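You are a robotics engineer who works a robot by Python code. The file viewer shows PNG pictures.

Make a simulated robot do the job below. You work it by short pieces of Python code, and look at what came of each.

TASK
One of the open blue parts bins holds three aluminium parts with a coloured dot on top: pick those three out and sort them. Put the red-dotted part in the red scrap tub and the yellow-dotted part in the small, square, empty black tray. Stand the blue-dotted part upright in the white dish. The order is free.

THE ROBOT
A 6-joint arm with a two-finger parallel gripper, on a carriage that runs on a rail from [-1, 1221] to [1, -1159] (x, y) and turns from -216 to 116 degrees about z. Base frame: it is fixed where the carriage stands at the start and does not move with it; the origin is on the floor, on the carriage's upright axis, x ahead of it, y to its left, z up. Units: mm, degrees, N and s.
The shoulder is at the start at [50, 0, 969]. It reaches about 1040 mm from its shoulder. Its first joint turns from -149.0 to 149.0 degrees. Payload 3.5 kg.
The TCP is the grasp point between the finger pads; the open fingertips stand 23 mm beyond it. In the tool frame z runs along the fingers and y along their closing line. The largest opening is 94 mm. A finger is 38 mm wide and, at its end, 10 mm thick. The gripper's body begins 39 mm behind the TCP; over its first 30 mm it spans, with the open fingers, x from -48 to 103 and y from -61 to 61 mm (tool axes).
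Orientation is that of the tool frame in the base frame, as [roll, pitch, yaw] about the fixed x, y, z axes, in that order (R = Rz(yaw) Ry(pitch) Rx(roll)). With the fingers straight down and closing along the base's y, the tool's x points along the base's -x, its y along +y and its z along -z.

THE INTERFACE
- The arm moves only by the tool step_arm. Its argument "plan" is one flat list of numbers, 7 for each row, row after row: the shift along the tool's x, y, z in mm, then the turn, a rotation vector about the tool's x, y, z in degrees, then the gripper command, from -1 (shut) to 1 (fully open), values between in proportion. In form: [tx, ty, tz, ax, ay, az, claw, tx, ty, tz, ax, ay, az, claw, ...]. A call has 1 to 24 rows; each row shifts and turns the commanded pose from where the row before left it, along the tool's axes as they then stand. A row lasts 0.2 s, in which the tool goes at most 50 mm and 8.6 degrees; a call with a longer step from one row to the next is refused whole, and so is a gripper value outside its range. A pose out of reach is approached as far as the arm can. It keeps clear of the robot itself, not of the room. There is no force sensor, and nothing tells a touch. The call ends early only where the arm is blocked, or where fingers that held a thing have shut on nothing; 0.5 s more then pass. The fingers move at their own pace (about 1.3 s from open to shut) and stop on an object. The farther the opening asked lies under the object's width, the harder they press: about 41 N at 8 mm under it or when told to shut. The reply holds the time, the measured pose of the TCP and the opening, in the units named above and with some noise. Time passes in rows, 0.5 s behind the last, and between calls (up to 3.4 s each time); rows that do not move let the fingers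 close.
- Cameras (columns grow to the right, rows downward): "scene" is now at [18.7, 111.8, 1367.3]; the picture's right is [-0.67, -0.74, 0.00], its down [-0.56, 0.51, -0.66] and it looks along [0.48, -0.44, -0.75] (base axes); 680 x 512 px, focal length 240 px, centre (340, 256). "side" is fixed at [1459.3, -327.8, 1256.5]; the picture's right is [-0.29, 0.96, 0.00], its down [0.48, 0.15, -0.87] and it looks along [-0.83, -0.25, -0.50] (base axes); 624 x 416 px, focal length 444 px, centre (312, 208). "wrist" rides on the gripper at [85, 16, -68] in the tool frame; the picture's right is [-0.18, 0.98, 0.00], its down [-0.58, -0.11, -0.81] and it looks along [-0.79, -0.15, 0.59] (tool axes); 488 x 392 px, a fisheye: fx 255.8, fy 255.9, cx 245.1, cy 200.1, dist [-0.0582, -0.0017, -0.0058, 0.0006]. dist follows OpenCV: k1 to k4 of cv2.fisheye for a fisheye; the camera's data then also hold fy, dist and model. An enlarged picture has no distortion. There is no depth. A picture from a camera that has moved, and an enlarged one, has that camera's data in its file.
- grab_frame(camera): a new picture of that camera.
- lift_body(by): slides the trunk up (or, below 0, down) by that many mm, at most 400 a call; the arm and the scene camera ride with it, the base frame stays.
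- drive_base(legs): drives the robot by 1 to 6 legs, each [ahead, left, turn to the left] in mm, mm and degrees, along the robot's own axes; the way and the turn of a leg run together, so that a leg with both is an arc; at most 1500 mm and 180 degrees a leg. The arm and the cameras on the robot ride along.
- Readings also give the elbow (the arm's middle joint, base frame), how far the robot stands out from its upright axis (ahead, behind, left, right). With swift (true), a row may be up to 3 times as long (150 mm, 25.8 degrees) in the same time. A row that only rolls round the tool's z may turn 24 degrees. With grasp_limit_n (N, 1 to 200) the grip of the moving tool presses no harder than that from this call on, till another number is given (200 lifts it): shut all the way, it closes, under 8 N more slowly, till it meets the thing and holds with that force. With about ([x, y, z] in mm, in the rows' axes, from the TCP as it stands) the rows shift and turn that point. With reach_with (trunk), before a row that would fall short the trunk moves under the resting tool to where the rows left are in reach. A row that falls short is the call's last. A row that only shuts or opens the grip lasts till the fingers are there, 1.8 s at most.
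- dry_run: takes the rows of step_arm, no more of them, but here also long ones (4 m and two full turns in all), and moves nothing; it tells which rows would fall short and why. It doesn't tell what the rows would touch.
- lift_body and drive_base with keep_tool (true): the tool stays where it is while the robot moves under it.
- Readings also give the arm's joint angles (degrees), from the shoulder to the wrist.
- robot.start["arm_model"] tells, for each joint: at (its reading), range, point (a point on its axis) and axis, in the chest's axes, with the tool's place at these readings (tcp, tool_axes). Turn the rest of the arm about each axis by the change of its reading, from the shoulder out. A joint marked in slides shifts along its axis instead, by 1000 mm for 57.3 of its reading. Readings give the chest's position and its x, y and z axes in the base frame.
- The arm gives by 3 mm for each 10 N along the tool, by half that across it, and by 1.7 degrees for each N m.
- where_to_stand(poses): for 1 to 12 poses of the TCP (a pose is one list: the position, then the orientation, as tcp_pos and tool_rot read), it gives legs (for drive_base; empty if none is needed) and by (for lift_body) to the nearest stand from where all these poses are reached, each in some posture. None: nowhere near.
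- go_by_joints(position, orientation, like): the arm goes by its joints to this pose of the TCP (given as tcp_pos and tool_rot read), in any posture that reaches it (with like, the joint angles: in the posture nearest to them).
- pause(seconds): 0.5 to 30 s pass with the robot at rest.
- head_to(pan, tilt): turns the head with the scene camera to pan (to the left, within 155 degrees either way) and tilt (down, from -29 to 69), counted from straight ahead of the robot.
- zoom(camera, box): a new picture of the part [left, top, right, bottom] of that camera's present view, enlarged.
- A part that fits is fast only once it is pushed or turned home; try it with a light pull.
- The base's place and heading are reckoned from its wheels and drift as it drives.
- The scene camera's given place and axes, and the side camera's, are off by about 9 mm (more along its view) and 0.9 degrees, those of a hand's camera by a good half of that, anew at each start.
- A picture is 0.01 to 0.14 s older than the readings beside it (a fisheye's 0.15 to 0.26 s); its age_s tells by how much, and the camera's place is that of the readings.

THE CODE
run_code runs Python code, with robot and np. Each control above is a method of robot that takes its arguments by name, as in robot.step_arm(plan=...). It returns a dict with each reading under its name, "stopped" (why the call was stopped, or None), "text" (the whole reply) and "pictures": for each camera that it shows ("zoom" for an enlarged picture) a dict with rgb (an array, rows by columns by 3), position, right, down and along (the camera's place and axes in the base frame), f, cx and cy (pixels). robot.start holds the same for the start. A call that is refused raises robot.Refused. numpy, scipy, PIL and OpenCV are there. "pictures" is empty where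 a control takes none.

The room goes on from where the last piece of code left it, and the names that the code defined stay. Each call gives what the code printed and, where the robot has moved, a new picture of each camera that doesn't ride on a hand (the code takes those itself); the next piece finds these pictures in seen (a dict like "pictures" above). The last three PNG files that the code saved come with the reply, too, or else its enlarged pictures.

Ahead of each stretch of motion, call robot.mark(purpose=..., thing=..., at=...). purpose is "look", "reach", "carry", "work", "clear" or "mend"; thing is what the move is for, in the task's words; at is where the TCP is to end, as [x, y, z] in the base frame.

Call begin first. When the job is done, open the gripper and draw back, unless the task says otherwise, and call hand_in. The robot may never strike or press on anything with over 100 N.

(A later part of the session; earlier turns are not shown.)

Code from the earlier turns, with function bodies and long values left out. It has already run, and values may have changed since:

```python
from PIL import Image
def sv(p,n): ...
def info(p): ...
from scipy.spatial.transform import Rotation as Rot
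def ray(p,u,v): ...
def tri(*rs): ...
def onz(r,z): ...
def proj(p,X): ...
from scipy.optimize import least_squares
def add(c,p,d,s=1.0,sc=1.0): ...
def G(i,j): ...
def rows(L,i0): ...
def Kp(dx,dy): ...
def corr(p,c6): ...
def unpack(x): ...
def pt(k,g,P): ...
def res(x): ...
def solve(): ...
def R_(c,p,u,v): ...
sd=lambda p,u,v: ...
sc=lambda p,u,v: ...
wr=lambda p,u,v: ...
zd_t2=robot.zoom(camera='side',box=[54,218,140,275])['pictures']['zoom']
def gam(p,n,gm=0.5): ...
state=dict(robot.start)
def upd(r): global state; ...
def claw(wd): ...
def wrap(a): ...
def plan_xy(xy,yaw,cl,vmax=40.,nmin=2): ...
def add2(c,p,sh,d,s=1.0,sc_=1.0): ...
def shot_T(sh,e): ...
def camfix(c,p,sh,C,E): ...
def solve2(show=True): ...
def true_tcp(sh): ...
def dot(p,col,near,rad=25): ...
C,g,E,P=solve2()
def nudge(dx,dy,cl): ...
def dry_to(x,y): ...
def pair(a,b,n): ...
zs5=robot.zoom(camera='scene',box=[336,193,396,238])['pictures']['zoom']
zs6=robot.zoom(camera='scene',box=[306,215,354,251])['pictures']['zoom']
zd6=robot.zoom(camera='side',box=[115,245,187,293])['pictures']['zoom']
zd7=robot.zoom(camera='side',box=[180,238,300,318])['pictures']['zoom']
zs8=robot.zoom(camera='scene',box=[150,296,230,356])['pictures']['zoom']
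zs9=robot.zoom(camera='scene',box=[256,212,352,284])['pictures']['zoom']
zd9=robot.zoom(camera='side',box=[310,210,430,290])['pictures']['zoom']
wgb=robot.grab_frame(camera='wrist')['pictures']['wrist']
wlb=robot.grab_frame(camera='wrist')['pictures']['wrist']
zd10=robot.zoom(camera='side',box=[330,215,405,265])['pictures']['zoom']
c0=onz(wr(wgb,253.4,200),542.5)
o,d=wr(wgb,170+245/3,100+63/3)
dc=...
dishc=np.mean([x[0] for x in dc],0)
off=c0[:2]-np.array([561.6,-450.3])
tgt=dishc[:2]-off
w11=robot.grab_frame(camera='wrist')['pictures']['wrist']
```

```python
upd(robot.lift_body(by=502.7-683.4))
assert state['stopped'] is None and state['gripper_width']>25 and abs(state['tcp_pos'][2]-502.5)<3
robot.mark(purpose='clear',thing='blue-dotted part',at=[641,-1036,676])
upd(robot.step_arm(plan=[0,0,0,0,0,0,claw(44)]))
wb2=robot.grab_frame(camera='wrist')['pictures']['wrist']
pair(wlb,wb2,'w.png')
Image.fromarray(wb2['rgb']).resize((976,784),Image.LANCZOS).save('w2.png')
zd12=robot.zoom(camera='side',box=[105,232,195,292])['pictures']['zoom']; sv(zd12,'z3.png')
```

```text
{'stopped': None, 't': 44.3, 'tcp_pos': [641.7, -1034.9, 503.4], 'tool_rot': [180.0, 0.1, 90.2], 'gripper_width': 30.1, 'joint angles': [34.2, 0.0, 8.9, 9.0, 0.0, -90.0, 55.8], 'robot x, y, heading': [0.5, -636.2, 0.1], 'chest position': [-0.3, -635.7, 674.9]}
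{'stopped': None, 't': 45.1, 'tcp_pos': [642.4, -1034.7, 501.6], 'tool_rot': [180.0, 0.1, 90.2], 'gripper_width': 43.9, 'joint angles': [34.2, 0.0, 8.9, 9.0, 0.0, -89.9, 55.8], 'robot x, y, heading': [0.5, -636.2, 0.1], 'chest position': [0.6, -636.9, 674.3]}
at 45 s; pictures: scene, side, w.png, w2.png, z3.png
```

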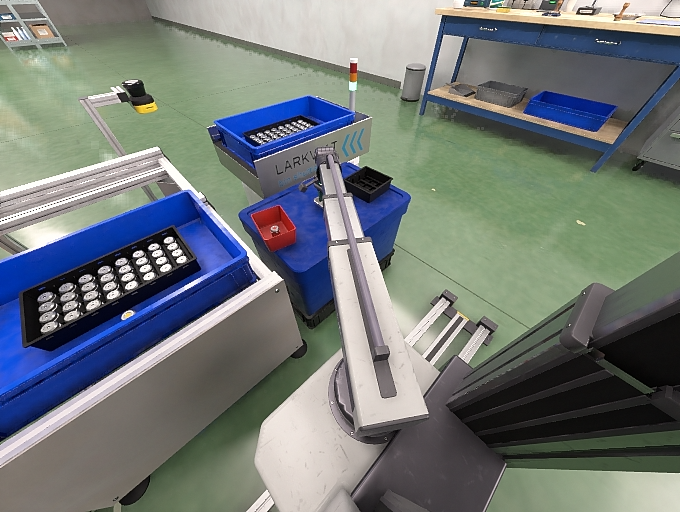

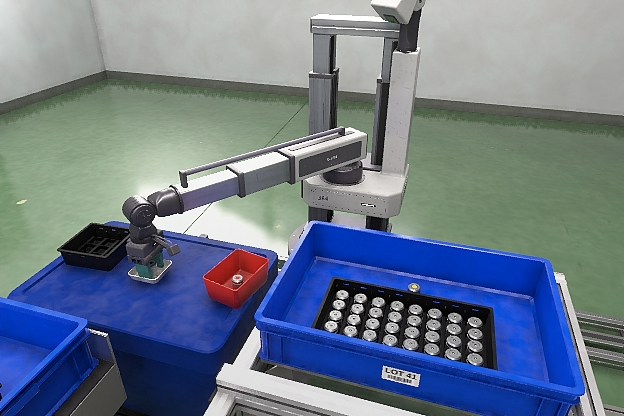

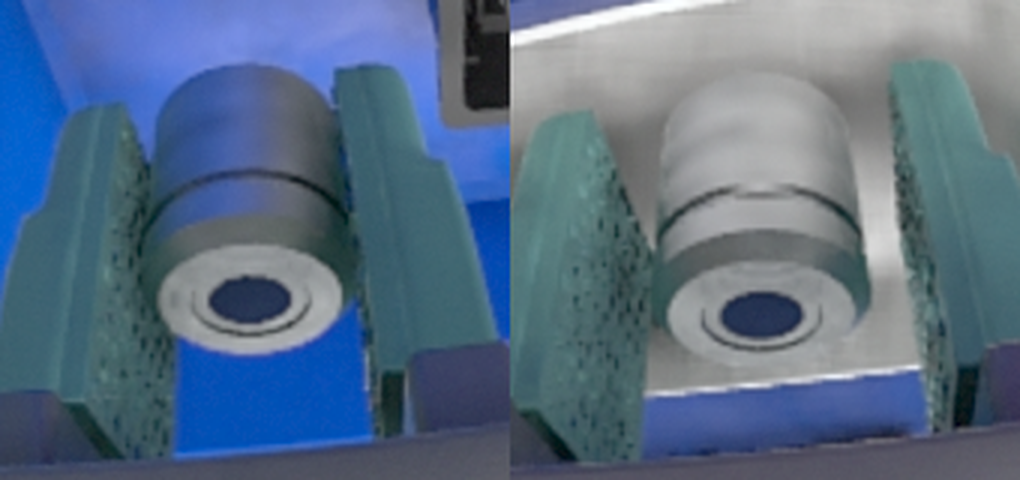

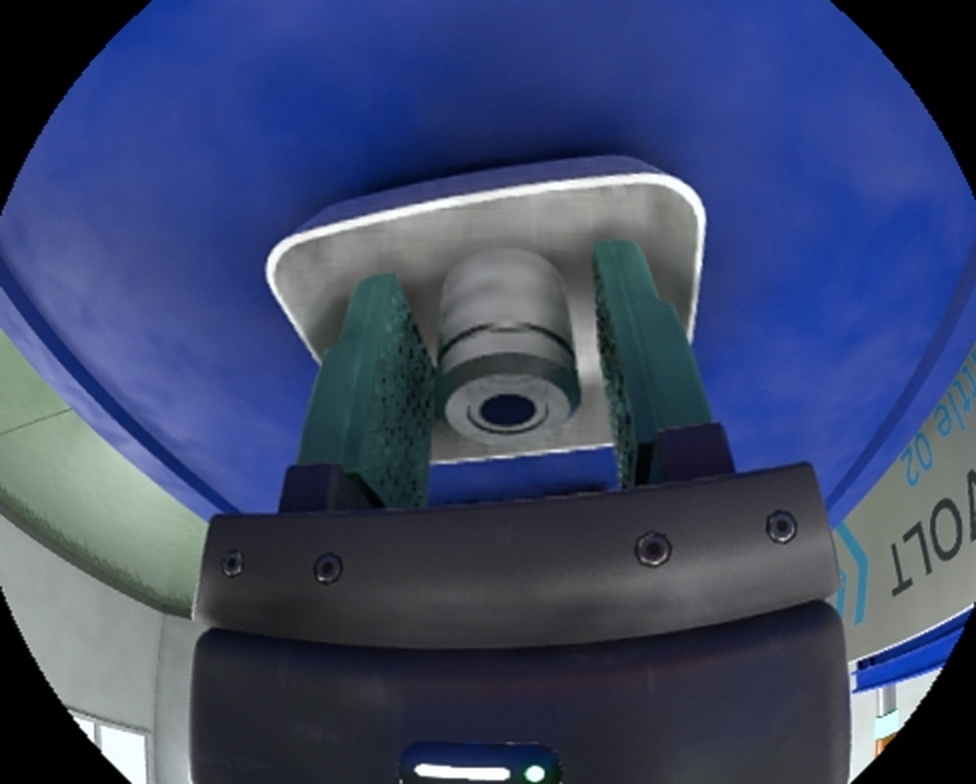

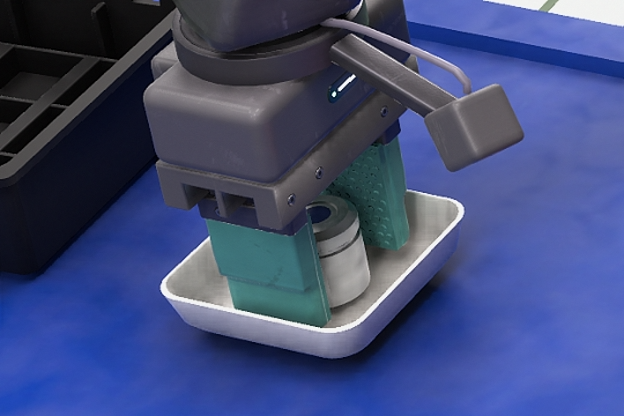

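```python
upd(robot.lift_body(by=174))
assert state['stopped'] is None and state['tcp_pos'][2]>670
zd13=robot.zoom(camera='side',box=[85,165,205,290])['pictures']['zoom']; sv(zd13,'z3.png'); st13=dict(state)
print(proj(corr(zd13,C['side']),[np.array(state['tcp_pos'])+[32,-19,-23],np.array(state['tcp_pos'])+[32,19,-23]]))
robot.mark(purpose='reach',thing='yellow-dotted part',at=[565,-327.5,542.5])
upd(robot.step_arm(plan=plan_xy([565,-327.5],90,claw(48))))
w14=robot.grab_frame(camera='wrist')['pictures']['wrist']; Image.fromarray(w14['rgb']).resize((976,784),Image.LANCZOS).save('w2.png')
print(2*proj(corr(w14,C['wrist']),[P['yellow']]))
zs14=robot.zoom(camera='scene',box=[310,193,390,253])['pictures']['zoom']; gam(zs14,'z1.png',0.6)
```

```text
{'stopped': None, 't': 47.4, 'tcp_pos': [640.9, -1035.8, 676.1], 'tool_rot': [180.0, 0.1, 90.2], 'gripper_width': 43.9, 'joint angles': [34.2, 0.0, 8.9, 9.0, 0.0, -89.9, 55.8], 'robot x, y, heading': [0.5, -636.2, 0.1], 'chest position': [0.5, -636.5, 848.4]}
[[249.7314873  191.18812106]
 [292.30018715 199.27164212]]
{'stopped': None, 't': 51.9, 'tcp_pos': [569.7, -326.2, 674.5], 'tool_rot': [-179.7, 0.3, 89.7], 'gripper_width': 47.8, 'joint angles': [-30.7, 0.0, 5.9, 5.9, 0.0, -90.3, 121.2], 'robot x, y, heading': [0.5, -636.2, 0.1], 'chest position': [1.4, -636.7, 847.7]}
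[[492.70937833 139.48199834]]
at 52 s; pictures: scene, side, z3.png, w2.png, z1.png
```

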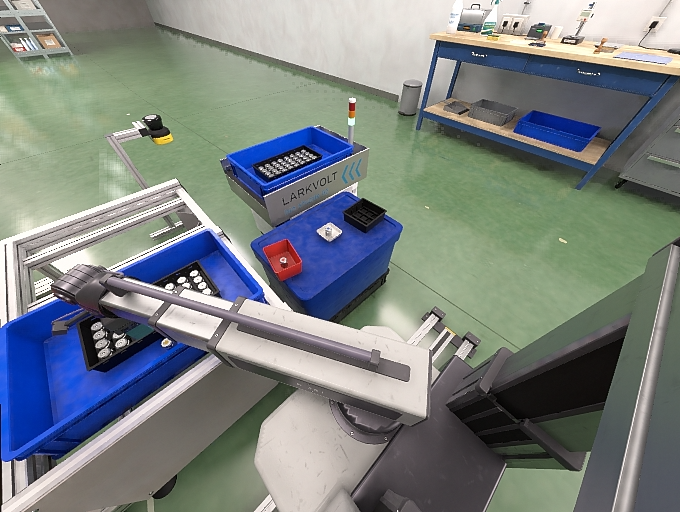

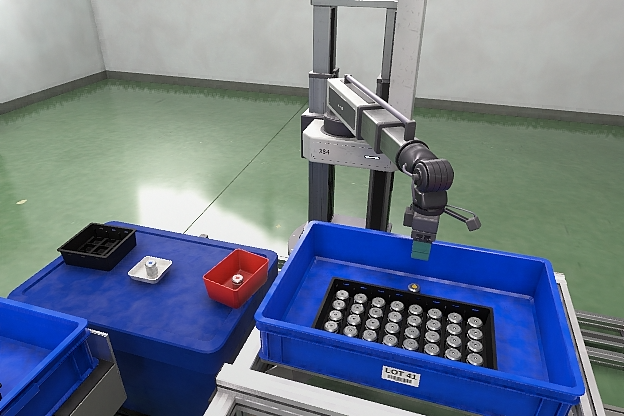

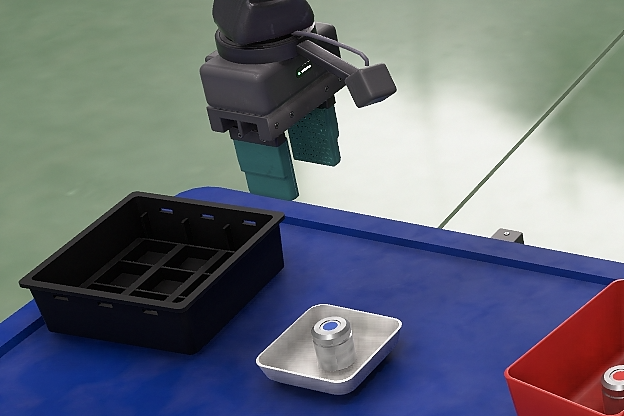

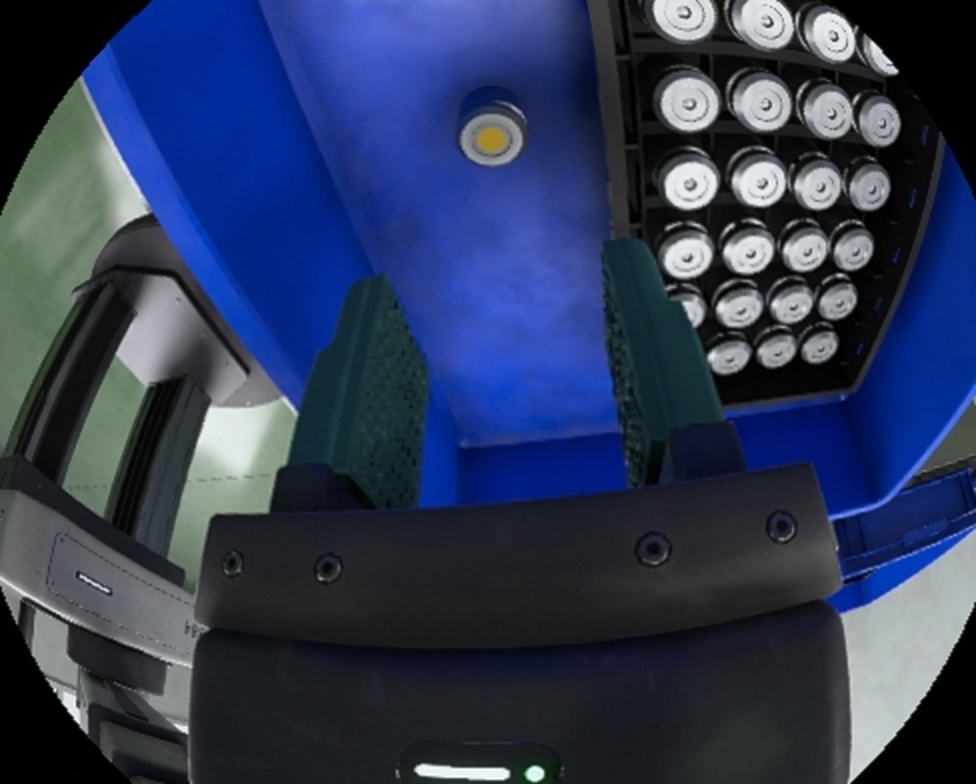

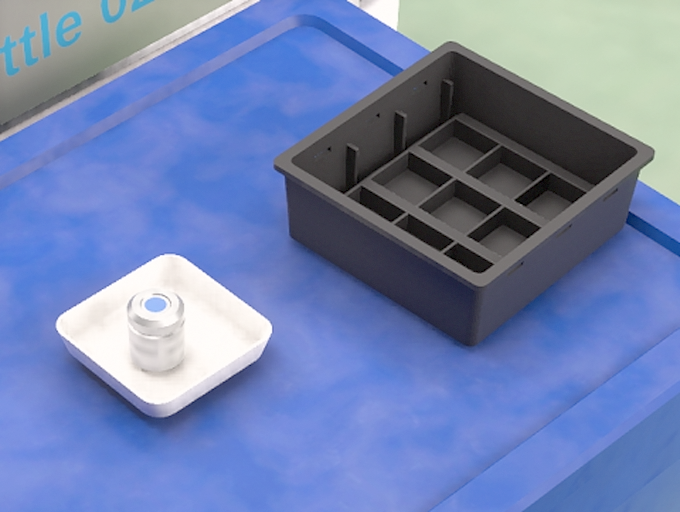

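```python
print('blue in dish',tri(sd(zd13,330,325.5),sc(zs14,155,304.5)))
nudge(-4.6,-1.2,claw(48))
assert abs(state['tcp_pos'][0]-565)<2.3
upd(robot.lift_body(by=542.5-675.5))
assert state['stopped'] is None and abs(state['tcp_pos'][2]-542.5)<2.5
p_a=np.array(state['tcp_pos'])
upd(robot.step_arm(plan=[0,0,0,0,0,0,-1]))
p_gy=(p_a+np.array(state['tcp_pos']))/2
wgy=robot.grab_frame(camera='wrist')['pictures']['wrist']
assert 27<state['gripper_width']<33
robot.mark(purpose='carry',thing='yellow-dotted part to the small square black tray',at=[605,-1232,510])
upd(robot.lift_body(by=143))
wly=robot.grab_frame(camera='wrist')['pictures']['wrist']
pair(wgy,wly,'w.png')
# middle pocket: top corners
pk=[tri(sc(zs5,*a),sd(zd_t2,*b)) for a,b in [((312,252),(276,247)),((372,288),(333,199)),((325,323),(404,211)),((266,285),(349,259))]]
print(pk); pc=np.mean([x[0] for x in pk],0); print(pc, np.mean([P['tray%d'%i] for i in range(4)],0))
```

```text
blue in dish (array([  641.8, -1033.8,   507.5]), [0.4, 0.4])
{'stopped': None, 't': 52.5, 'tcp_pos': [563.1, -327.1, 675.0], 'tool_rot': [-179.8, 0.2, 89.7], 'gripper_width': 47.8, 'joint angles': [-30.8, 0.0, 5.7, 5.8, 0.0, -90.3, 121.3], 'robot x, y, heading': [0.5, -636.2, 0.1], 'chest position': [1.4, -636.7, 847.7]}
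{'stopped': None, 't': 54.4, 'tcp_pos': [564.9, -327.9, 540.6], 'tool_rot': [-179.7, 0.2, 89.7], 'gripper_width': 47.8, 'joint angles': [-30.8, 0.0, 5.7, 5.8, 0.1, -90.3, 121.3], 'robot x, y, heading': [0.5, -636.2, 0.1], 'chest position': [0.7, -637.9, 713.5]}
{'stopped': None, 't': 55.4, 'tcp_pos': [565.0, -327.1, 541.6], 'tool_rot': [-179.7, 0.2, 89.7], 'gripper_width': 29.9, 'joint angles': [-30.8, 0.0, 5.7, 5.8, 0.1, -90.3, 121.3], 'robot x, y, heading': [0.5, -636.2, 0.1], 'chest position': [-0.4, -636.6, 713.9]}
{'stopped': None, 't': 57.4, 'tcp_pos': [564.1, -327.3, 685.8], 'tool_rot': [-179.7, 0.2, 89.7], 'gripper_width': 30.0, 'joint angles': [-30.8, 0.0, 5.7, 5.8, 0.1, -90.3, 121.3], 'robot x, y, heading': [0.5, -636.2, 0.1], 'chest position': [0.8, -636.3, 858.0]}
[(array([  622.7, -1250.3,   484.1]), [0.6, 0.6]), (array([  587.8, -1251.4,   484.6]), [0.5, 0.5]), (array([  585.5, -1218.8,   484.4]), [0.1, 0.1]), (array([  620.2, -1217.8,   484.3]), [0.4, 0.4])]
[  604.05  -1234.575   484.35 ] [  605.00915798 -1232.50497965   521.49329512]
at 57 s; pictures: scene, side, w.png
```

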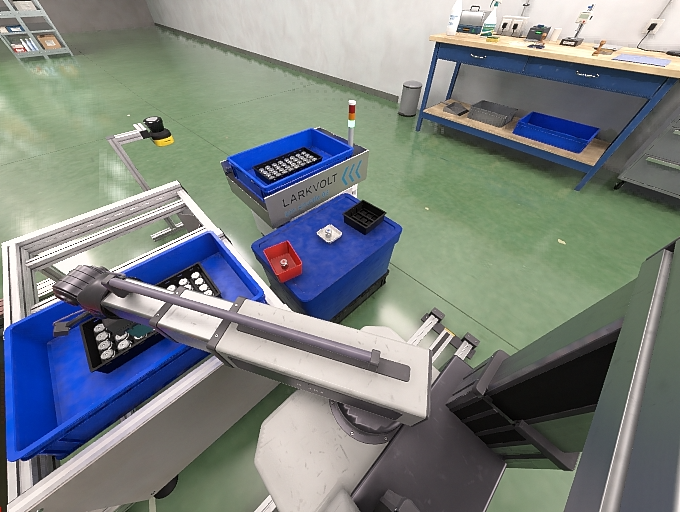

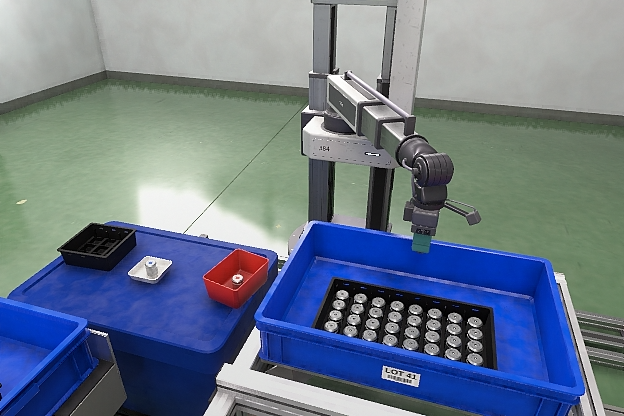

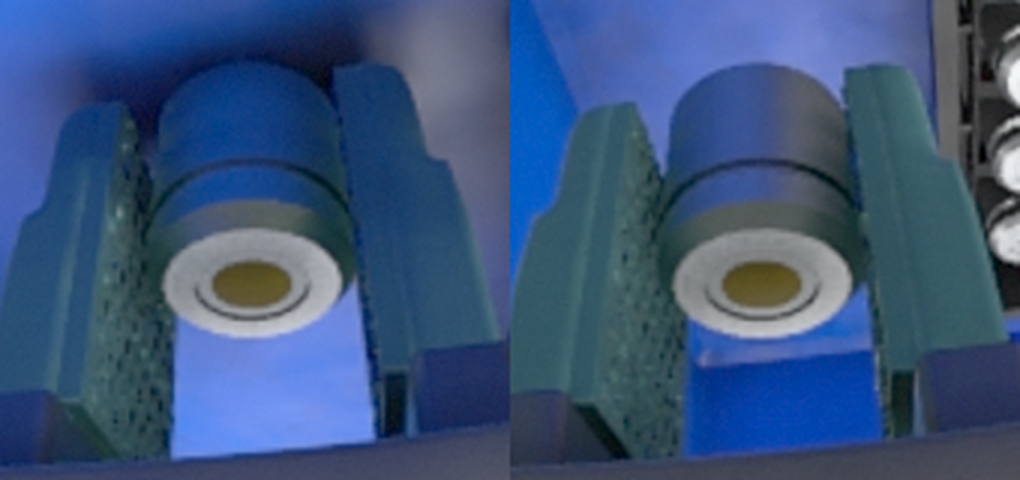

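```python
cy=onz(wr(wgy,170+252/3,100+283.5/3),542.5); offy=cy[:2]-p_gy[:2]; print(cy,offy)
pl=plan_xy(pc[:2]-offy,94,-1,vmax=44); print(len(pl)//7)
robot.mark(purpose='carry',thing='yellow-dotted part to the small square black tray',at=[604,-1234.5,510])
upd(robot.step_arm(plan=pl))
assert state['stopped'] is None and state['gripper_width']>25
upd(robot.lift_body(by=570-685.5))
pa=np.array(state['tcp_pos'])
upd(robot.pause(seconds=0.5))
w15=robot.grab_frame(camera='wrist')['pictures']['wrist']; Image.fromarray((255*(w15['rgb']/255.)**0.6).astype(np.uint8)).resize((976,784),Image.LANCZOS).save('w2.png')
zw15=robot.zoom(camera='wrist',box=[195,50,300,150])['pictures']['zoom']; gam(zw15,'z1.png',0.5); print(info(zw15))
zd15=robot.zoom(camera='side',box=[45,195,150,265])['pictures']['zoom']; gam(zd15,'z3.png',0.55)
```

```text
[ 563.5 -326.8  542.5] [-1.45  0.7 ]
23
{'stopped': None, 't': 61.4, 'tcp_pos': [596.9, -1042.1, 685.8], 'tool_rot': [-180.0, 0.4, 92.8], 'gripper_width': 30.0, 'joint angles': [36.6, 0.0, 8.0, 8.1, -0.3, -89.9, 50.7], 'robot x, y, heading': [0.5, -636.2, 0.1], 'chest position': [0.7, -636.3, 857.6]}
{'stopped': None, 't': 63.2, 'tcp_pos': [597.6, -1041.0, 570.4], 'tool_rot': [-180.0, 0.3, 92.8], 'gripper_width': 30.0, 'joint angles': [36.6, 0.0, 8.0, 8.1, -0.3, -90.0, 50.7], 'robot x, y, heading': [0.5, -636.2, 0.1], 'chest position': [-0.1, -636.7, 742.3]}
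{'stopped': None, 't': 63.7, 'tcp_pos': [597.6, -1041.0, 570.4], 'tool_rot': [-180.0, 0.3, 92.8], 'gripper_width': 30.0, 'joint angles': [36.6, 0.0, 8.0, 8.1, -0.3, -90.0, 50.7], 'robot x, y, heading': [0.5, -636.2, 0.1], 'chest position': [-0.1, -636.7, 742.4]}
{'position': array([ 609. , -954. ,  637.8]), 'right': array([ 0.9909, -0.1346, -0.0026]), 'down': array([-0.0772, -0.5845,  0.8077]), 'along': array([-0.1102, -0.8002, -0.5896]), 'f': 973.8, 'cx': 232.4, 'cy': 681.2, 'age_s': 0.22}
at 64 s; pictures: scene, side, w2.png, z1.png, z3.png
```

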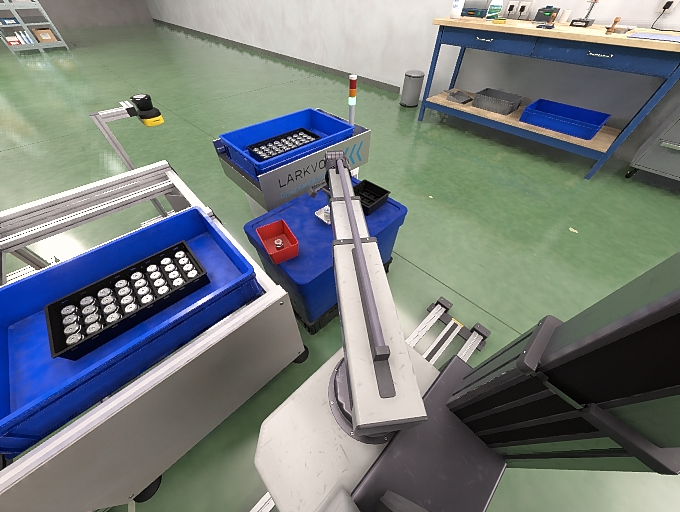

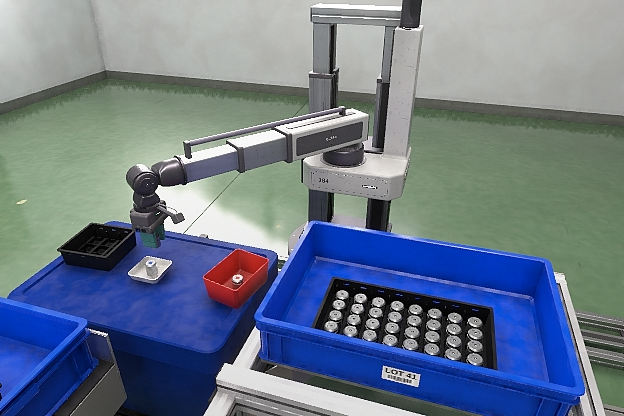

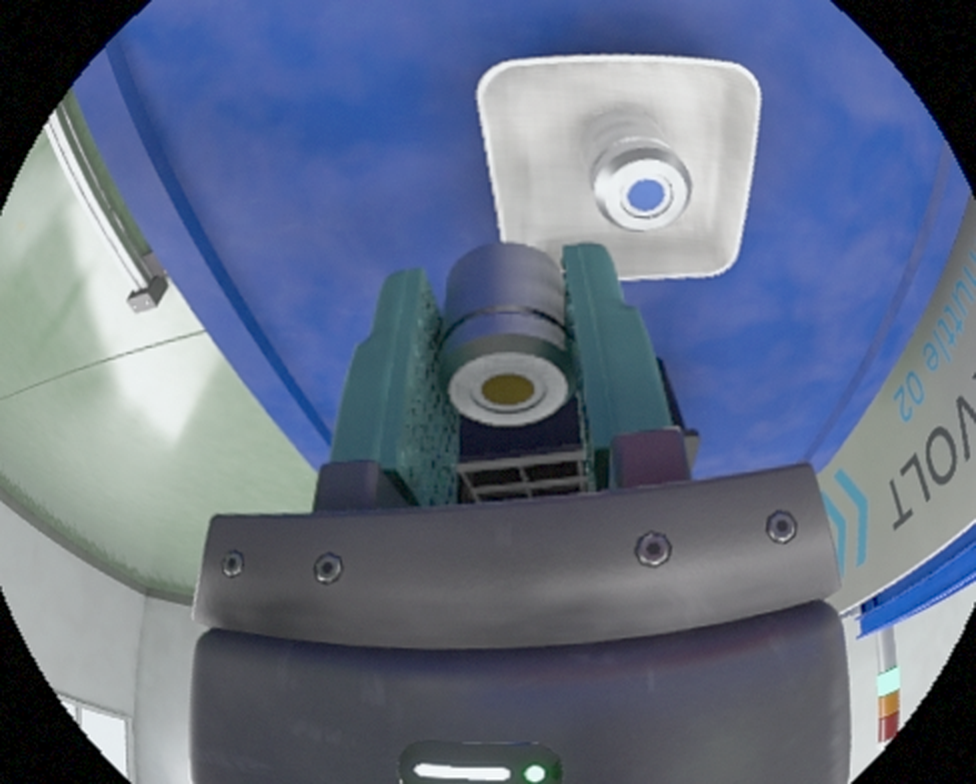

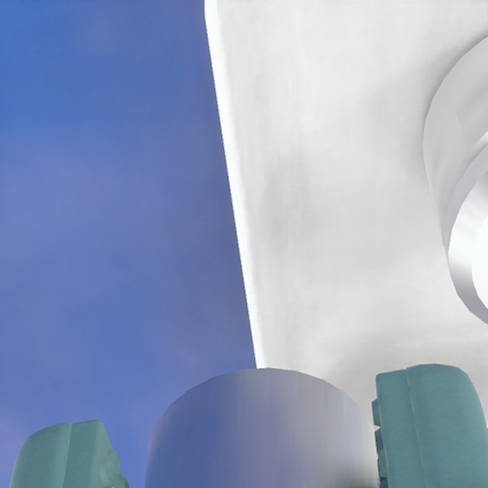

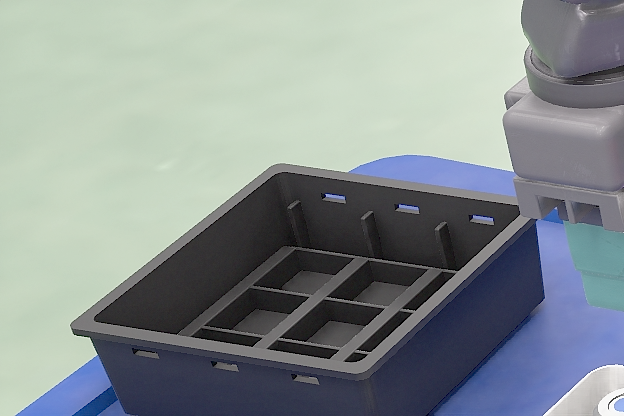

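```python
print('blue by wrist',onz(wr(w15,646/2,194/2),507.3))
def plan_lvl(xy,yaw,cl,vmax=40.,nmin=2):
    R0=Rot.from_euler('xyz',state['tool_rot'],degrees=True); R1=Rot.from_euler('xyz',[180,0,yaw],degrees=True)
    rv=(R0.inv()*R1).as_rotvec(degrees=True); d=np.array([*(np.array(xy,float)-state['tcp_pos'][:2]),0]); n=nmin
    while True:
        k=np.arange(n); wt=np.minimum(np.minimum(k+1,n-k)/3.,1); wt=wt/wt.sum()
        if wt.max()*np.linalg.norm(d)<=vmax and wt.max()*np.linalg.norm(rv)<=8.4: break
        n+=1
    plan=[];Rc=R0
    for a in wt:
        plan+=[*map(float,Rc.inv().apply(d*a)),*map(float,rv*a),cl]; Rc=Rc*Rot.from_rotvec(rv*a,degrees=True)
    return plan
pl=plan_lvl(pc[:2]-[-0.7,0.7],94,-1)
dr=robot.dry_run(plan=pl)['text']; print(dr)
if 'would fall short' not in dr:
    robot.mark(purpose='carry',thing='yellow-dotted part to the small square black tray',at=[604,-1234.5,510])
    r=upd(robot.step_arm(plan=pl+[0,0,0,0,0,0,-1]*2)); print(r['text'])
    w16=robot.grab_frame(camera='wrist')['pictures']['wrist']; Image.fromarray((255*(w16['rgb']/255.)**0.6).astype(np.uint8)).resize((976,784),Image.LANCZOS).save('w2.png')
    zw16=robot.zoom(camera='wrist',box=[195,50,300,150])['pictures']['zoom']; gam(zw16,'z1.png',0.5); print(info(zw16))
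    zd16=robot.zoom(camera='side',box=[45,195,150,265])['pictures']['zoom']; gam(zd16,'z3.png',0.55)
```

```text
blue by wrist [  640.7 -1032.7   507.3]
every row is in reach
{'stopped': None, 't': 65.9, 'tcp_pos': [602.6, -1234.8, 569.8], 'tool_rot': [-179.8, -0.2, 94.0], 'gripper_width': 30.0, 'joint angles': [47.4, 0.0, 11.9, 11.9, 0.0, -90.3, 38.8], 'robot x, y, heading': [0.5, -636.2, 0.1], 'chest position': [-0.1, -636.7, 742.4]}
t: 65.9
tcp_pos: [602.6, -1234.8, 569.8]
tool_rot: [-179.8, -0.2, 94.0]
gripper_width: 30.0
joint angles: [47.4, 0.0, 11.9, 11.9, 0.0, -90.3, 38.8]
elbow: [537.9, -1162.0, 741.2]
joints allow a turn about the tool's z of: [0.0, 0.0]
trunk travel left (down, up): [-267.0, 703.0]
robot x, y, heading: [0.5, -636.2, 0.1]
stands out: [655.0, 218.0, 2068.0, 732.0]
chest position: [-0.1, -636.7, 742.4]
chest axes: [[1.0, 0.0031, 0.0], [-0.0031, 1.0, 0.0], [0.0, 0.0, 1.0]]
head pan, tilt: [-42.4, 49.0]
{'position': array([  614.3, -1147.9,   639.3]), 'right': array([ 0.9932, -0.1161, -0.0037]), 'down': array([-0.0658, -0.5891,  0.8054]), 'along': array([-0.0958, -0.7996, -0.5927]), 'f': 973.8, 'cx': 232.4, 'cy': 681.2, 'age_s': 0.243}
at 66 s; pictures: scene, side, w2.png, z1.png, z3.png
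```

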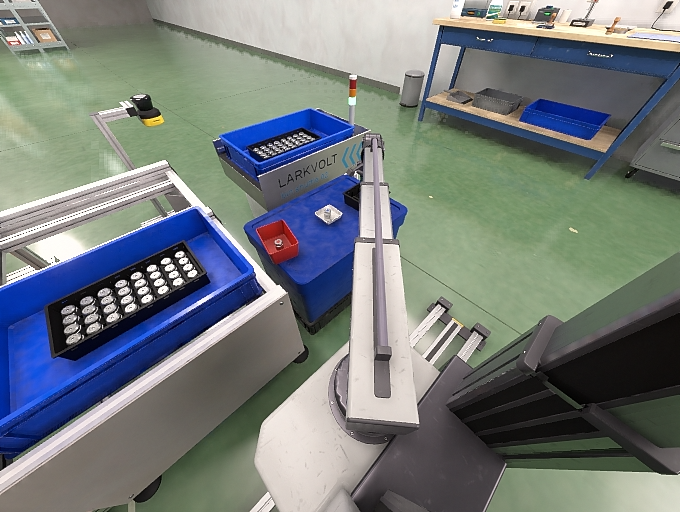

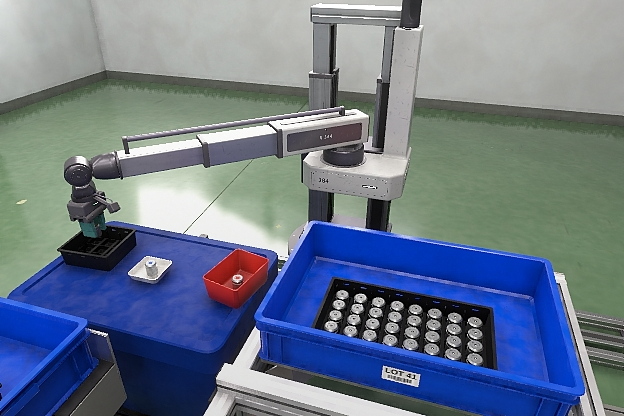

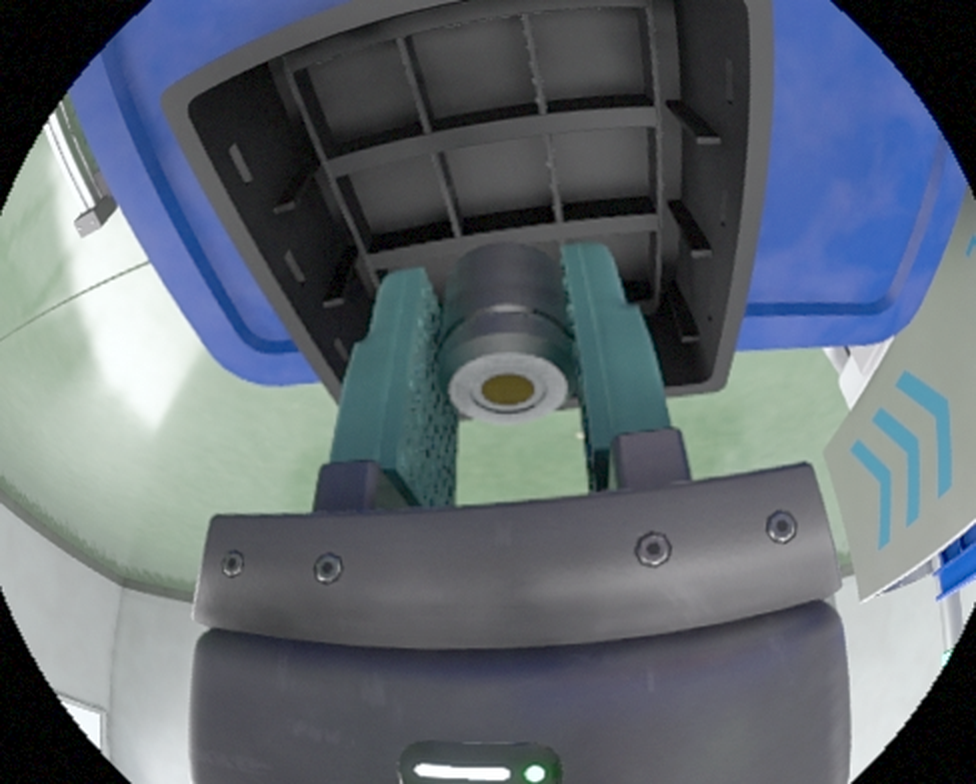

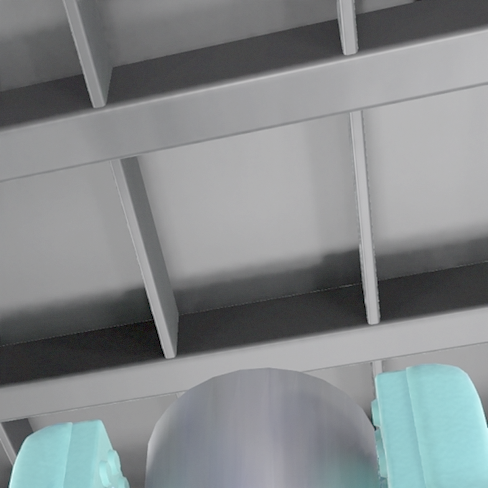

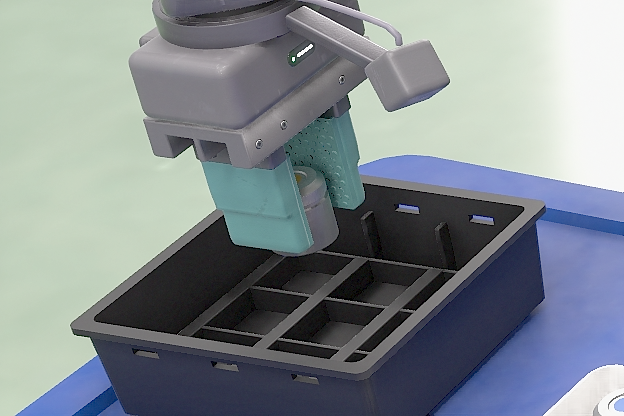

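```python
cs=[(120,158),(350,112),(368,324),(176,358)]
for z in (482,484.4,487):
    X=np.array([onz(wr(zw16,*c),z) for c in cs])
    px=np.linalg.norm(onz(wr(zw16,170,358),z)-onz(wr(zw16,374,323),z)); px2=np.linalg.norm(onz(wr(zw16,99,107),z)-onz(wr(zw16,350.5,54),z))
    py=np.linalg.norm(onz(wr(zw16,170,358),z)-onz(wr(zw16,99,107),z)); py2=np.linalg.norm(onz(wr(zw16,374,323),z)-onz(wr(zw16,350.5,54),z))
    print(z,X.mean(0).round(2),np.linalg.norm(X[0]-X[1]).round(1),np.linalg.norm(X[1]-X[2]).round(1),'pitch',np.round([px,px2,py,py2],2))
print('floor',[onz(wr(zw16,179,315),z) for z in (470,472,474)],onz(wr(zw16,176,358),484.4))
zw17=robot.zoom(camera='wrist',box=[200,112,305,217])['pictures']['zoom']; gam(zw17,'z1.png',0.6); print(info(zw17))
zd17=robot.zoom(camera='side',box=[70,218,130,258])['pictures']['zoom']; gam(zd17,'z3.png',0.55)
```

```text
482 [  602.95 -1235.8    482.  ] 36.0 36.7 pitch [38.   37.89 44.7  44.51]
484.4 [  603.08 -1234.45   484.4 ] 35.5 36.2 pitch [37.4  37.29 44.   43.9 ]
487 [  603.22 -1232.98   487.  ] 35.0 35.5 pitch [36.8  36.59 43.29 43.1 ]
floor [array([  586.6, -1254.5,   470. ]), array([  586.9, -1253.2,   472. ]), array([  587.2, -1252. ,   474. ])] [  586.7 -1254.    484.4]
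{'position': array([  614.3, -1147.9,   639.3]), 'right': array([ 0.9932, -0.1161, -0.0037]), 'down': array([-0.0658, -0.5891,  0.8054]), 'along': array([-0.0958, -0.7996, -0.5927]), 'f': 1110.9, 'cx': 208.3, 'cy': 411.6, 'age_s': 0.243}
at 66 s; pictures: z1.png, z3.png
```

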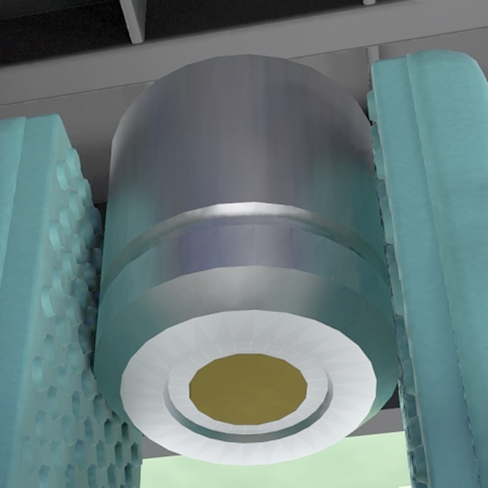

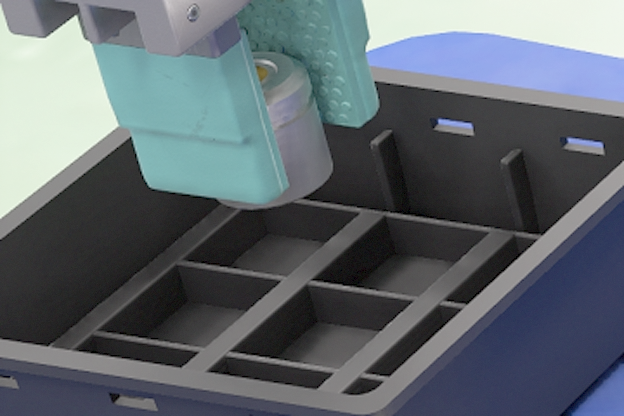

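```python
def fitc(rays,z0,c0,r=15.0,fixz=False):
    def f(x):
        z=z0 if fixz else x[2]
        return [np.linalg.norm((o+d*(z-o[2])/d[2])[:2]-x[:2])-r for o,d in rays]+[1e-3*(x[2]-z0)]
    s=least_squares(f,[*c0,z0]); return s.x.round(2),np.abs(s.fun).max().round(2)
bot=[(112,142),(121,119),(149,86),(186,65),(218,56),(255,55),(290,60),(322,74),(350,97),(367,120)]
rb=[wr(zw17,*p) for p in bot]
print('free',fitc(rb,537,[602,-1234]))
zt=639.3-68+1.0
print('top',onz(wr(zw17,248.5,389),zt),'bottom fixed z',fitc(rb,zt-35.3,[602,-1234],fixz=True))
# side camera
sp=[(226,351),(310,281),(412,301),(334,372)]
Xs=np.array([onz(sd(zd17,*p),484.4) for p in sp]); print('side pocket',Xs,Xs.mean(0))
print('pitch y',np.linalg.norm(onz(sd(zd17,310,281),484.4)-onz(sd(zd17,178,262),484.4)),'pitch x',np.linalg.norm(onz(sd(zd17,226,351),484.4)-onz(sd(zd17,386,212),484.4))/2)
sb=[sd(zd17,*p) for p in [(222,202),(240,207),(262,208),(290,204),(312,193),(328,178),(333,164)]]
for z in (533,534.5,536): print('side part',fitc(sb,z,[602,-1234],fixz=True))
```

```text
free (array([  603.9 , -1232.5 ,   540.61]), np.float64(0.09))
top [  604.  -1233.1   572.3] bottom fixed z (array([  603.65, -1234.96,   537.  ]), np.float64(0.4))
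side pocket [[  622.4 -1252.1   484.4]
 [  586.4 -1253.4   484.4]
 [  585.8 -1218.7   484.4]
 [  621.6 -1216.3   484.4]] [  604.05  -1235.125   484.4  ]
pitch y 43.15043452851895 pitch x 36.36966455715533
side part (array([  602.62, -1238.37,   533.  ]), np.float64(0.63))
side part (array([  604.37, -1236.5 ,   534.5 ]), np.float64(0.64))
side part (array([  606.13, -1234.63,   536.  ]), np.float64(0.65))
at 66 s; pictures: none, as the robot has not moved
```

```python
robot.mark(purpose='carry',thing='yellow-dotted part to the small square black tray',at=[603,-1234.5,510])
upd(robot.lift_body(by=-60))
assert state['stopped'] is None and state['gripper_width']>25 and abs(state['tcp_pos'][2]-510.3)<2.5
robot.mark(purpose='clear',thing='yellow-dotted part',at=[603,-1234.5,690])
upd(robot.step_arm(plan=[0,0,0,0,0,0,claw(50)]))
wb3=robot.grab_frame(camera='wrist')['pictures']['wrist']
Image.fromarray((255*(wb3['rgb']/255.)**0.6).astype(np.uint8)).resize((976,784),Image.LANCZOS).save('w2.png')
```

```text
{'stopped': 'the arm was blocked; the commanded pose is now the measured one', 't': 67.4, 'tcp_pos': [602.9, -1235.2, 510.6], 'tool_rot': [180.0, 0.0, 93.9], 'gripper_width': 30.0, 'joint angles': [47.4, 0.0, 11.9, 11.9, 0.0, -90.1, 38.8], 'robot x, y, heading': [0.5, -636.2, 0.1], 'chest position': [-0.0, -637.6, 682.9]}
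Traceback (most recent call last):
  File "code38", line 4, in <module>
    assert state['stopped'] is None and state['gripper_width']>25 and abs(state['tcp_pos'][2]-510.3)<2.5
           ^^^^^^^^^^^^^^^^^^^^^^^^^^^^^^^^^^^^^^^^^^^^^^^^^^^^^^^^^^^^^^^^^^^^^^^^^^^^^^^^^^^^^^^^^^^^^
AssertionError
at 67 s; pictures: scene, side
```

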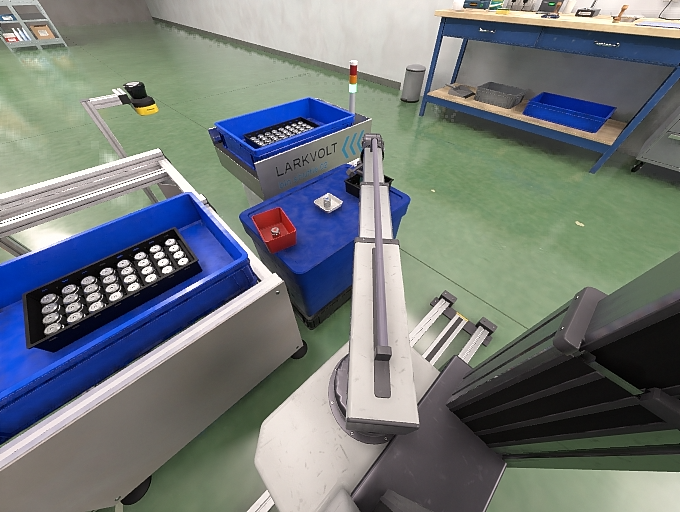

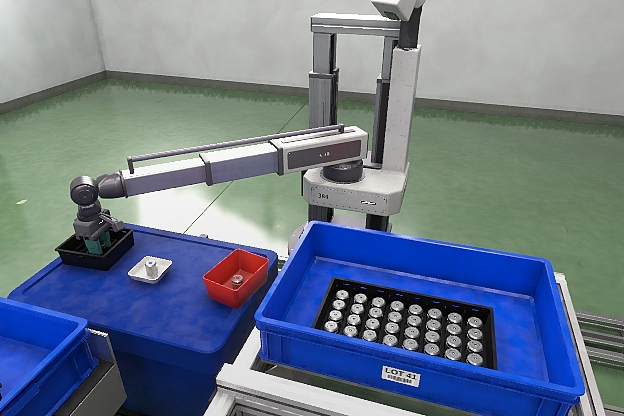

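```python
print(state['text'])
wb3=robot.grab_frame(camera='wrist')['pictures']['wrist']
Image.fromarray((255*(wb3['rgb']/255.)**0.6).astype(np.uint8)).resize((976,784),Image.LANCZOS).save('w2.png')
zw18=robot.zoom(camera='wrist',box=[185,95,320,225])['pictures']['zoom']; gam(zw18,'z1.png',0.55)
zd18=robot.zoom(camera='side',box=[70,218,130,258])['pictures']['zoom']; gam(zd18,'z3.png',0.55)
```

```text
t: 67.4
tcp_pos: [602.9, -1235.2, 510.6]
tool_rot: [180.0, 0.0, 93.9]
gripper_width: 30.0
joint angles: [47.4, 0.0, 11.9, 11.9, 0.0, -90.1, 38.8]
elbow: [539.7, -1161.4, 680.2]
trunk travel left (down, up): [-207.0, 763.0]
robot x, y, heading: [0.5, -636.2, 0.1]
stands out: [654.0, 218.0, 2068.0, 732.0]
chest position: [-0.0, -637.6, 682.9]
chest axes: [[1.0, 0.0031, 0.0007], [-0.0031, 1.0, -0.0007], [-0.0007, 0.0007, 1.0]]
head pan, tilt: [-42.4, 49.0]
stopped: the arm was blocked; the commanded pose is now the measured one
at 67 s; pictures: w2.png, z1.png, z3.png
```

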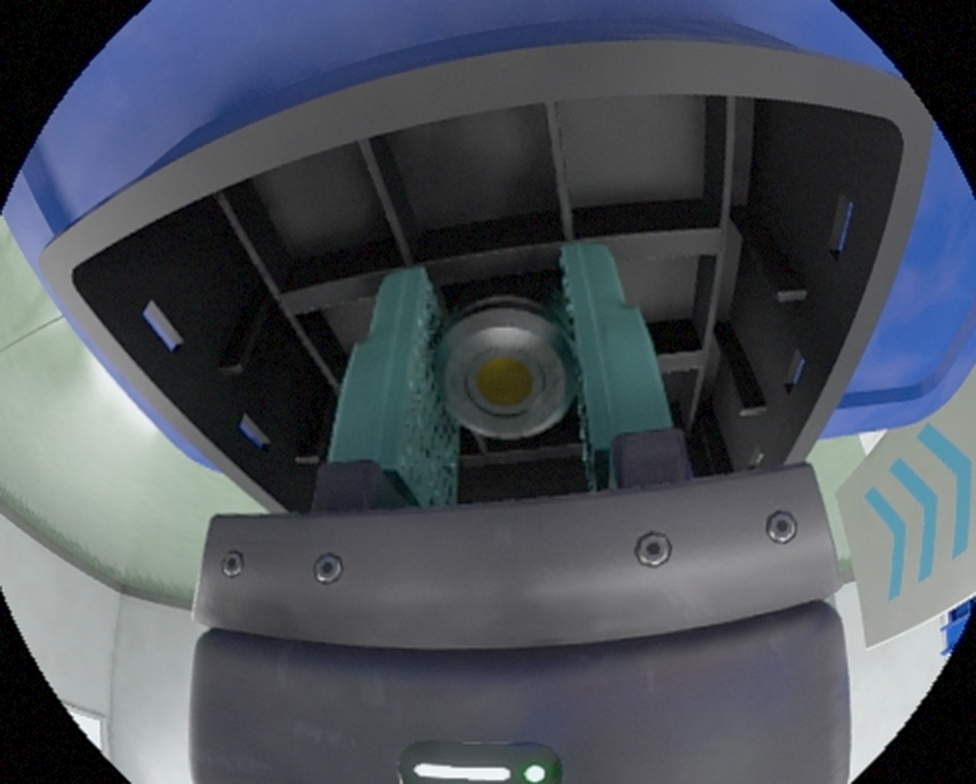

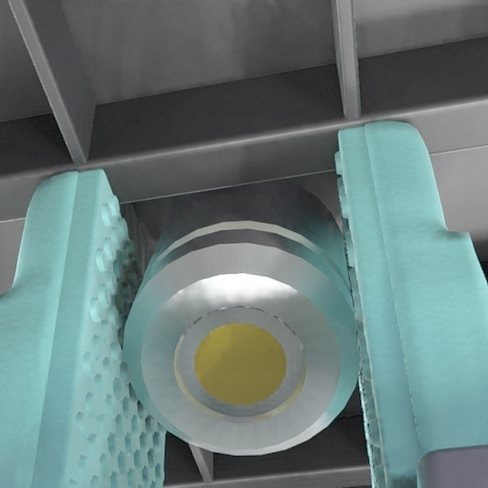

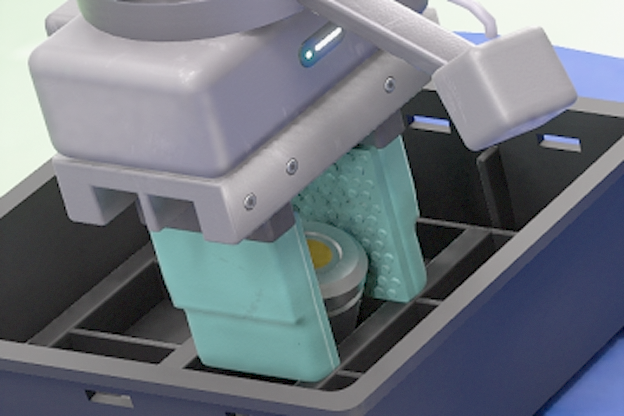

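```python
# tray shift from side pictures (slots)
for a,b,z in [((453,127),(430,123),511),((583,146),(560,142),511),((134,402),(110,398),511)]:
    print(onz(sd(zd17,*a),z),onz(sd(zd18,*b),z))
for z in (484.4,486,487.5):
    a=onz(wr(zw18,81,163),z);b=onz(wr(zw18,352,118),z); print(z,a,b,np.linalg.norm(a-b).round(1),'near edge',onz(wr(zw18,125,203),z),onz(wr(zw18,335,170),z))
print(info(zw18))
# part pose from its top ring
def ring_rad(p,pts,c,n):
    out=[]
    for u,v in pts:
        o,d=wr(p,u,v); X=o+d*((c-o)@n)/(d@n); out.append(np.linalg.norm(X-c))
    return np.array(out)
pts0=[(120,395),(250,310),(377,380),(248,466),(160,338),(345,332)]
r0=ring_rad(zw17,pts0,np.array([604,-1233.1,572.3]),np.array([0,0,1.])); print(r0)
pts1=[(141,358),(235,274),(339,355),(245,451),(170,298),(308,300),(170,418),(315,415)]
def f(x):
    n=Rot.from_rotvec([x[3],x[4],0],degrees=True).apply([0,0,1.]); c=x[:3]
    return np.r_[ring_rad(zw18,pts1,c,n)-r0.mean(),(proj(corr(zw18,C['wrist']),c)[0]-[240,363.5])/8,0.02*x[4]]
s=least_squares(f,[603,-1228,510,-25,0]); print(s.x.round(1),s.fun.round(2))
n=Rot.from_rotvec([s.x[3],s.x[4],0],degrees=True).apply([0,0,1.]); cb=s.x[:3]-35*n; e=np.cross(n,[1,0,0]); e/=np.linalg.norm(e)
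print('bottom centre',cb,'+y edge',cb+15*e,'-y edge',cb-15*e,'com',s.x[:3]-17.5*n)
zd19=robot.zoom(camera='side',box=[45,205,150,275])['pictures']['zoom']; gam(zd19,'z3.png',0.55)
zw19=robot.zoom(camera='wrist',box=[220,110,400,255])['pictures']['zoom']; gam(zw19,'z1.png',0.5)
```

```text
[  537.7 -1235.9   511. ] [  537.9 -1243.7   511. ]
[  534.7 -1193.1   511. ] [  534.9 -1200.8   511. ]
[  678.1 -1227.    511. ] [  678.5 -1234.4   511. ]
484.4 [  583.8 -1219.    484.4] [  621.  -1216.2   484.4] 37.3 near edge [  588.4 -1226.8   484.4] [  618.7 -1224.4   484.4]
486 [  584.3 -1217.8   486. ] [  620.8 -1215.    486. ] 36.6 near edge [  588.8 -1225.4   486. ] [  618.6 -1223.1   486. ]
487.5 [  584.7 -1216.7   487.5] [  620.6 -1213.9   487.5] 36.0 near edge [  589.1 -1224.2   487.5] [  618.5 -1221.9   487.5]
{'position': array([  614.4, -1148.2,   579.1]), 'right': array([ 9.936e-01, -1.125e-01,  6.000e-04]), 'down': array([-0.0669, -0.5873,  0.8066]), 'along': array([-0.0904, -0.8015, -0.591 ]), 'f': 834.5, 'cx': 215.3, 'cy': 392.6, 'age_s': 0.225}
[12.6555623  11.58924568 12.51614298 13.64119214 11.34892684 12.18015373]
[  604.2 -1230.3   513.1   -26.6    -1.3] [ 0.21 -0.18  0.23  0.36  0.01 -0.1  -0.26 -0.31 -0.1   0.24 -0.03]
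bottom centre [  604.96175089 -1245.97312972   481.81194246] +y edge [  604.96175089 -1232.55677264   475.10363696] -y edge [  604.96175089 -1259.3894868    488.52024796] com [  604.58640559 -1238.14857368   497.46075835]
at 67 s; pictures: z3.png, z1.png
```

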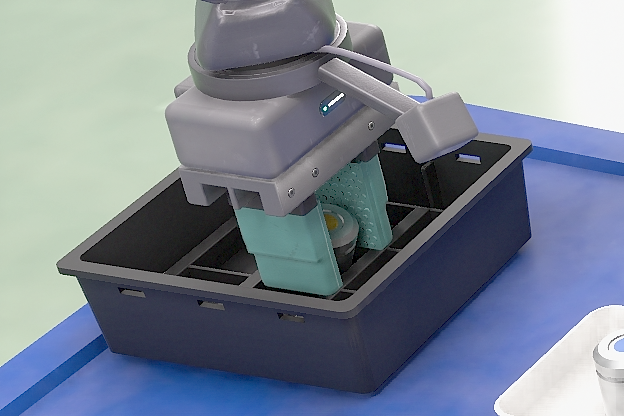

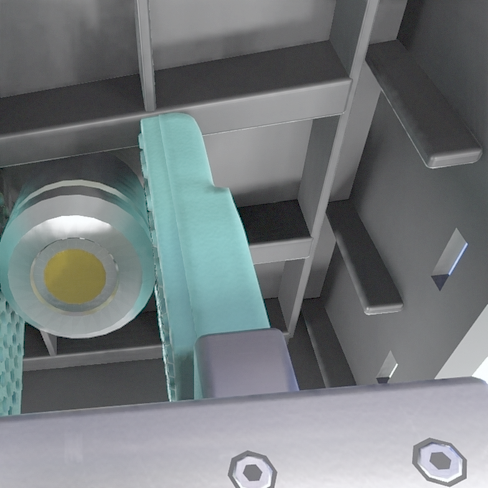

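```python
robot.mark(purpose='mend',thing='yellow-dotted part (ease it off the pocket rim in the black tray)',at=[602.5,-1231,510.5])
nudge(-0.8,4.0,-1)
robot.mark(purpose='clear',thing='yellow-dotted part',at=[602.5,-1231,690])
upd(robot.step_arm(plan=[0,0,0,0,0,0,claw(50)]))
wb4=robot.grab_frame(camera='wrist')['pictures']['wrist']
Image.fromarray((255*(wb4['rgb']/255.)**0.6).astype(np.uint8)).resize((976,784),Image.LANCZOS).save('w2.png')
zd20=robot.zoom(camera='side',box=[70,218,130,258])['pictures']['zoom']; gam(zd20,'z3.png',0.55)
```

```text
{'stopped': None, 't': 67.8, 'tcp_pos': [603.1, -1231.3, 509.4], 'tool_rot': [180.0, 0.0, 93.9], 'gripper_width': 30.0, 'joint angles': [47.3, 0.0, 11.8, 11.8, 0.0, -90.1, 38.9], 'robot x, y, heading': [-1.9, -640.0, 0.3], 'chest position': [-0.0, -637.6, 682.9]}
{'stopped': 'stopped in row 1: the arm was blocked; the commanded pose is now the measured one', 't': 68.8, 'tcp_pos': [603.4, -1229.6, 510.6], 'tool_rot': [180.0, -0.5, 94.0], 'gripper_width': 45.8, 'joint angles': [47.3, 0.0, 11.8, 11.8, 0.3, -90.4, 38.9], 'robot x, y, heading': [-1.9, -639.9, 0.3], 'chest position': [-0.0, -637.4, 682.8]}
at 69 s; pictures: scene, side, w2.png, z3.png
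```

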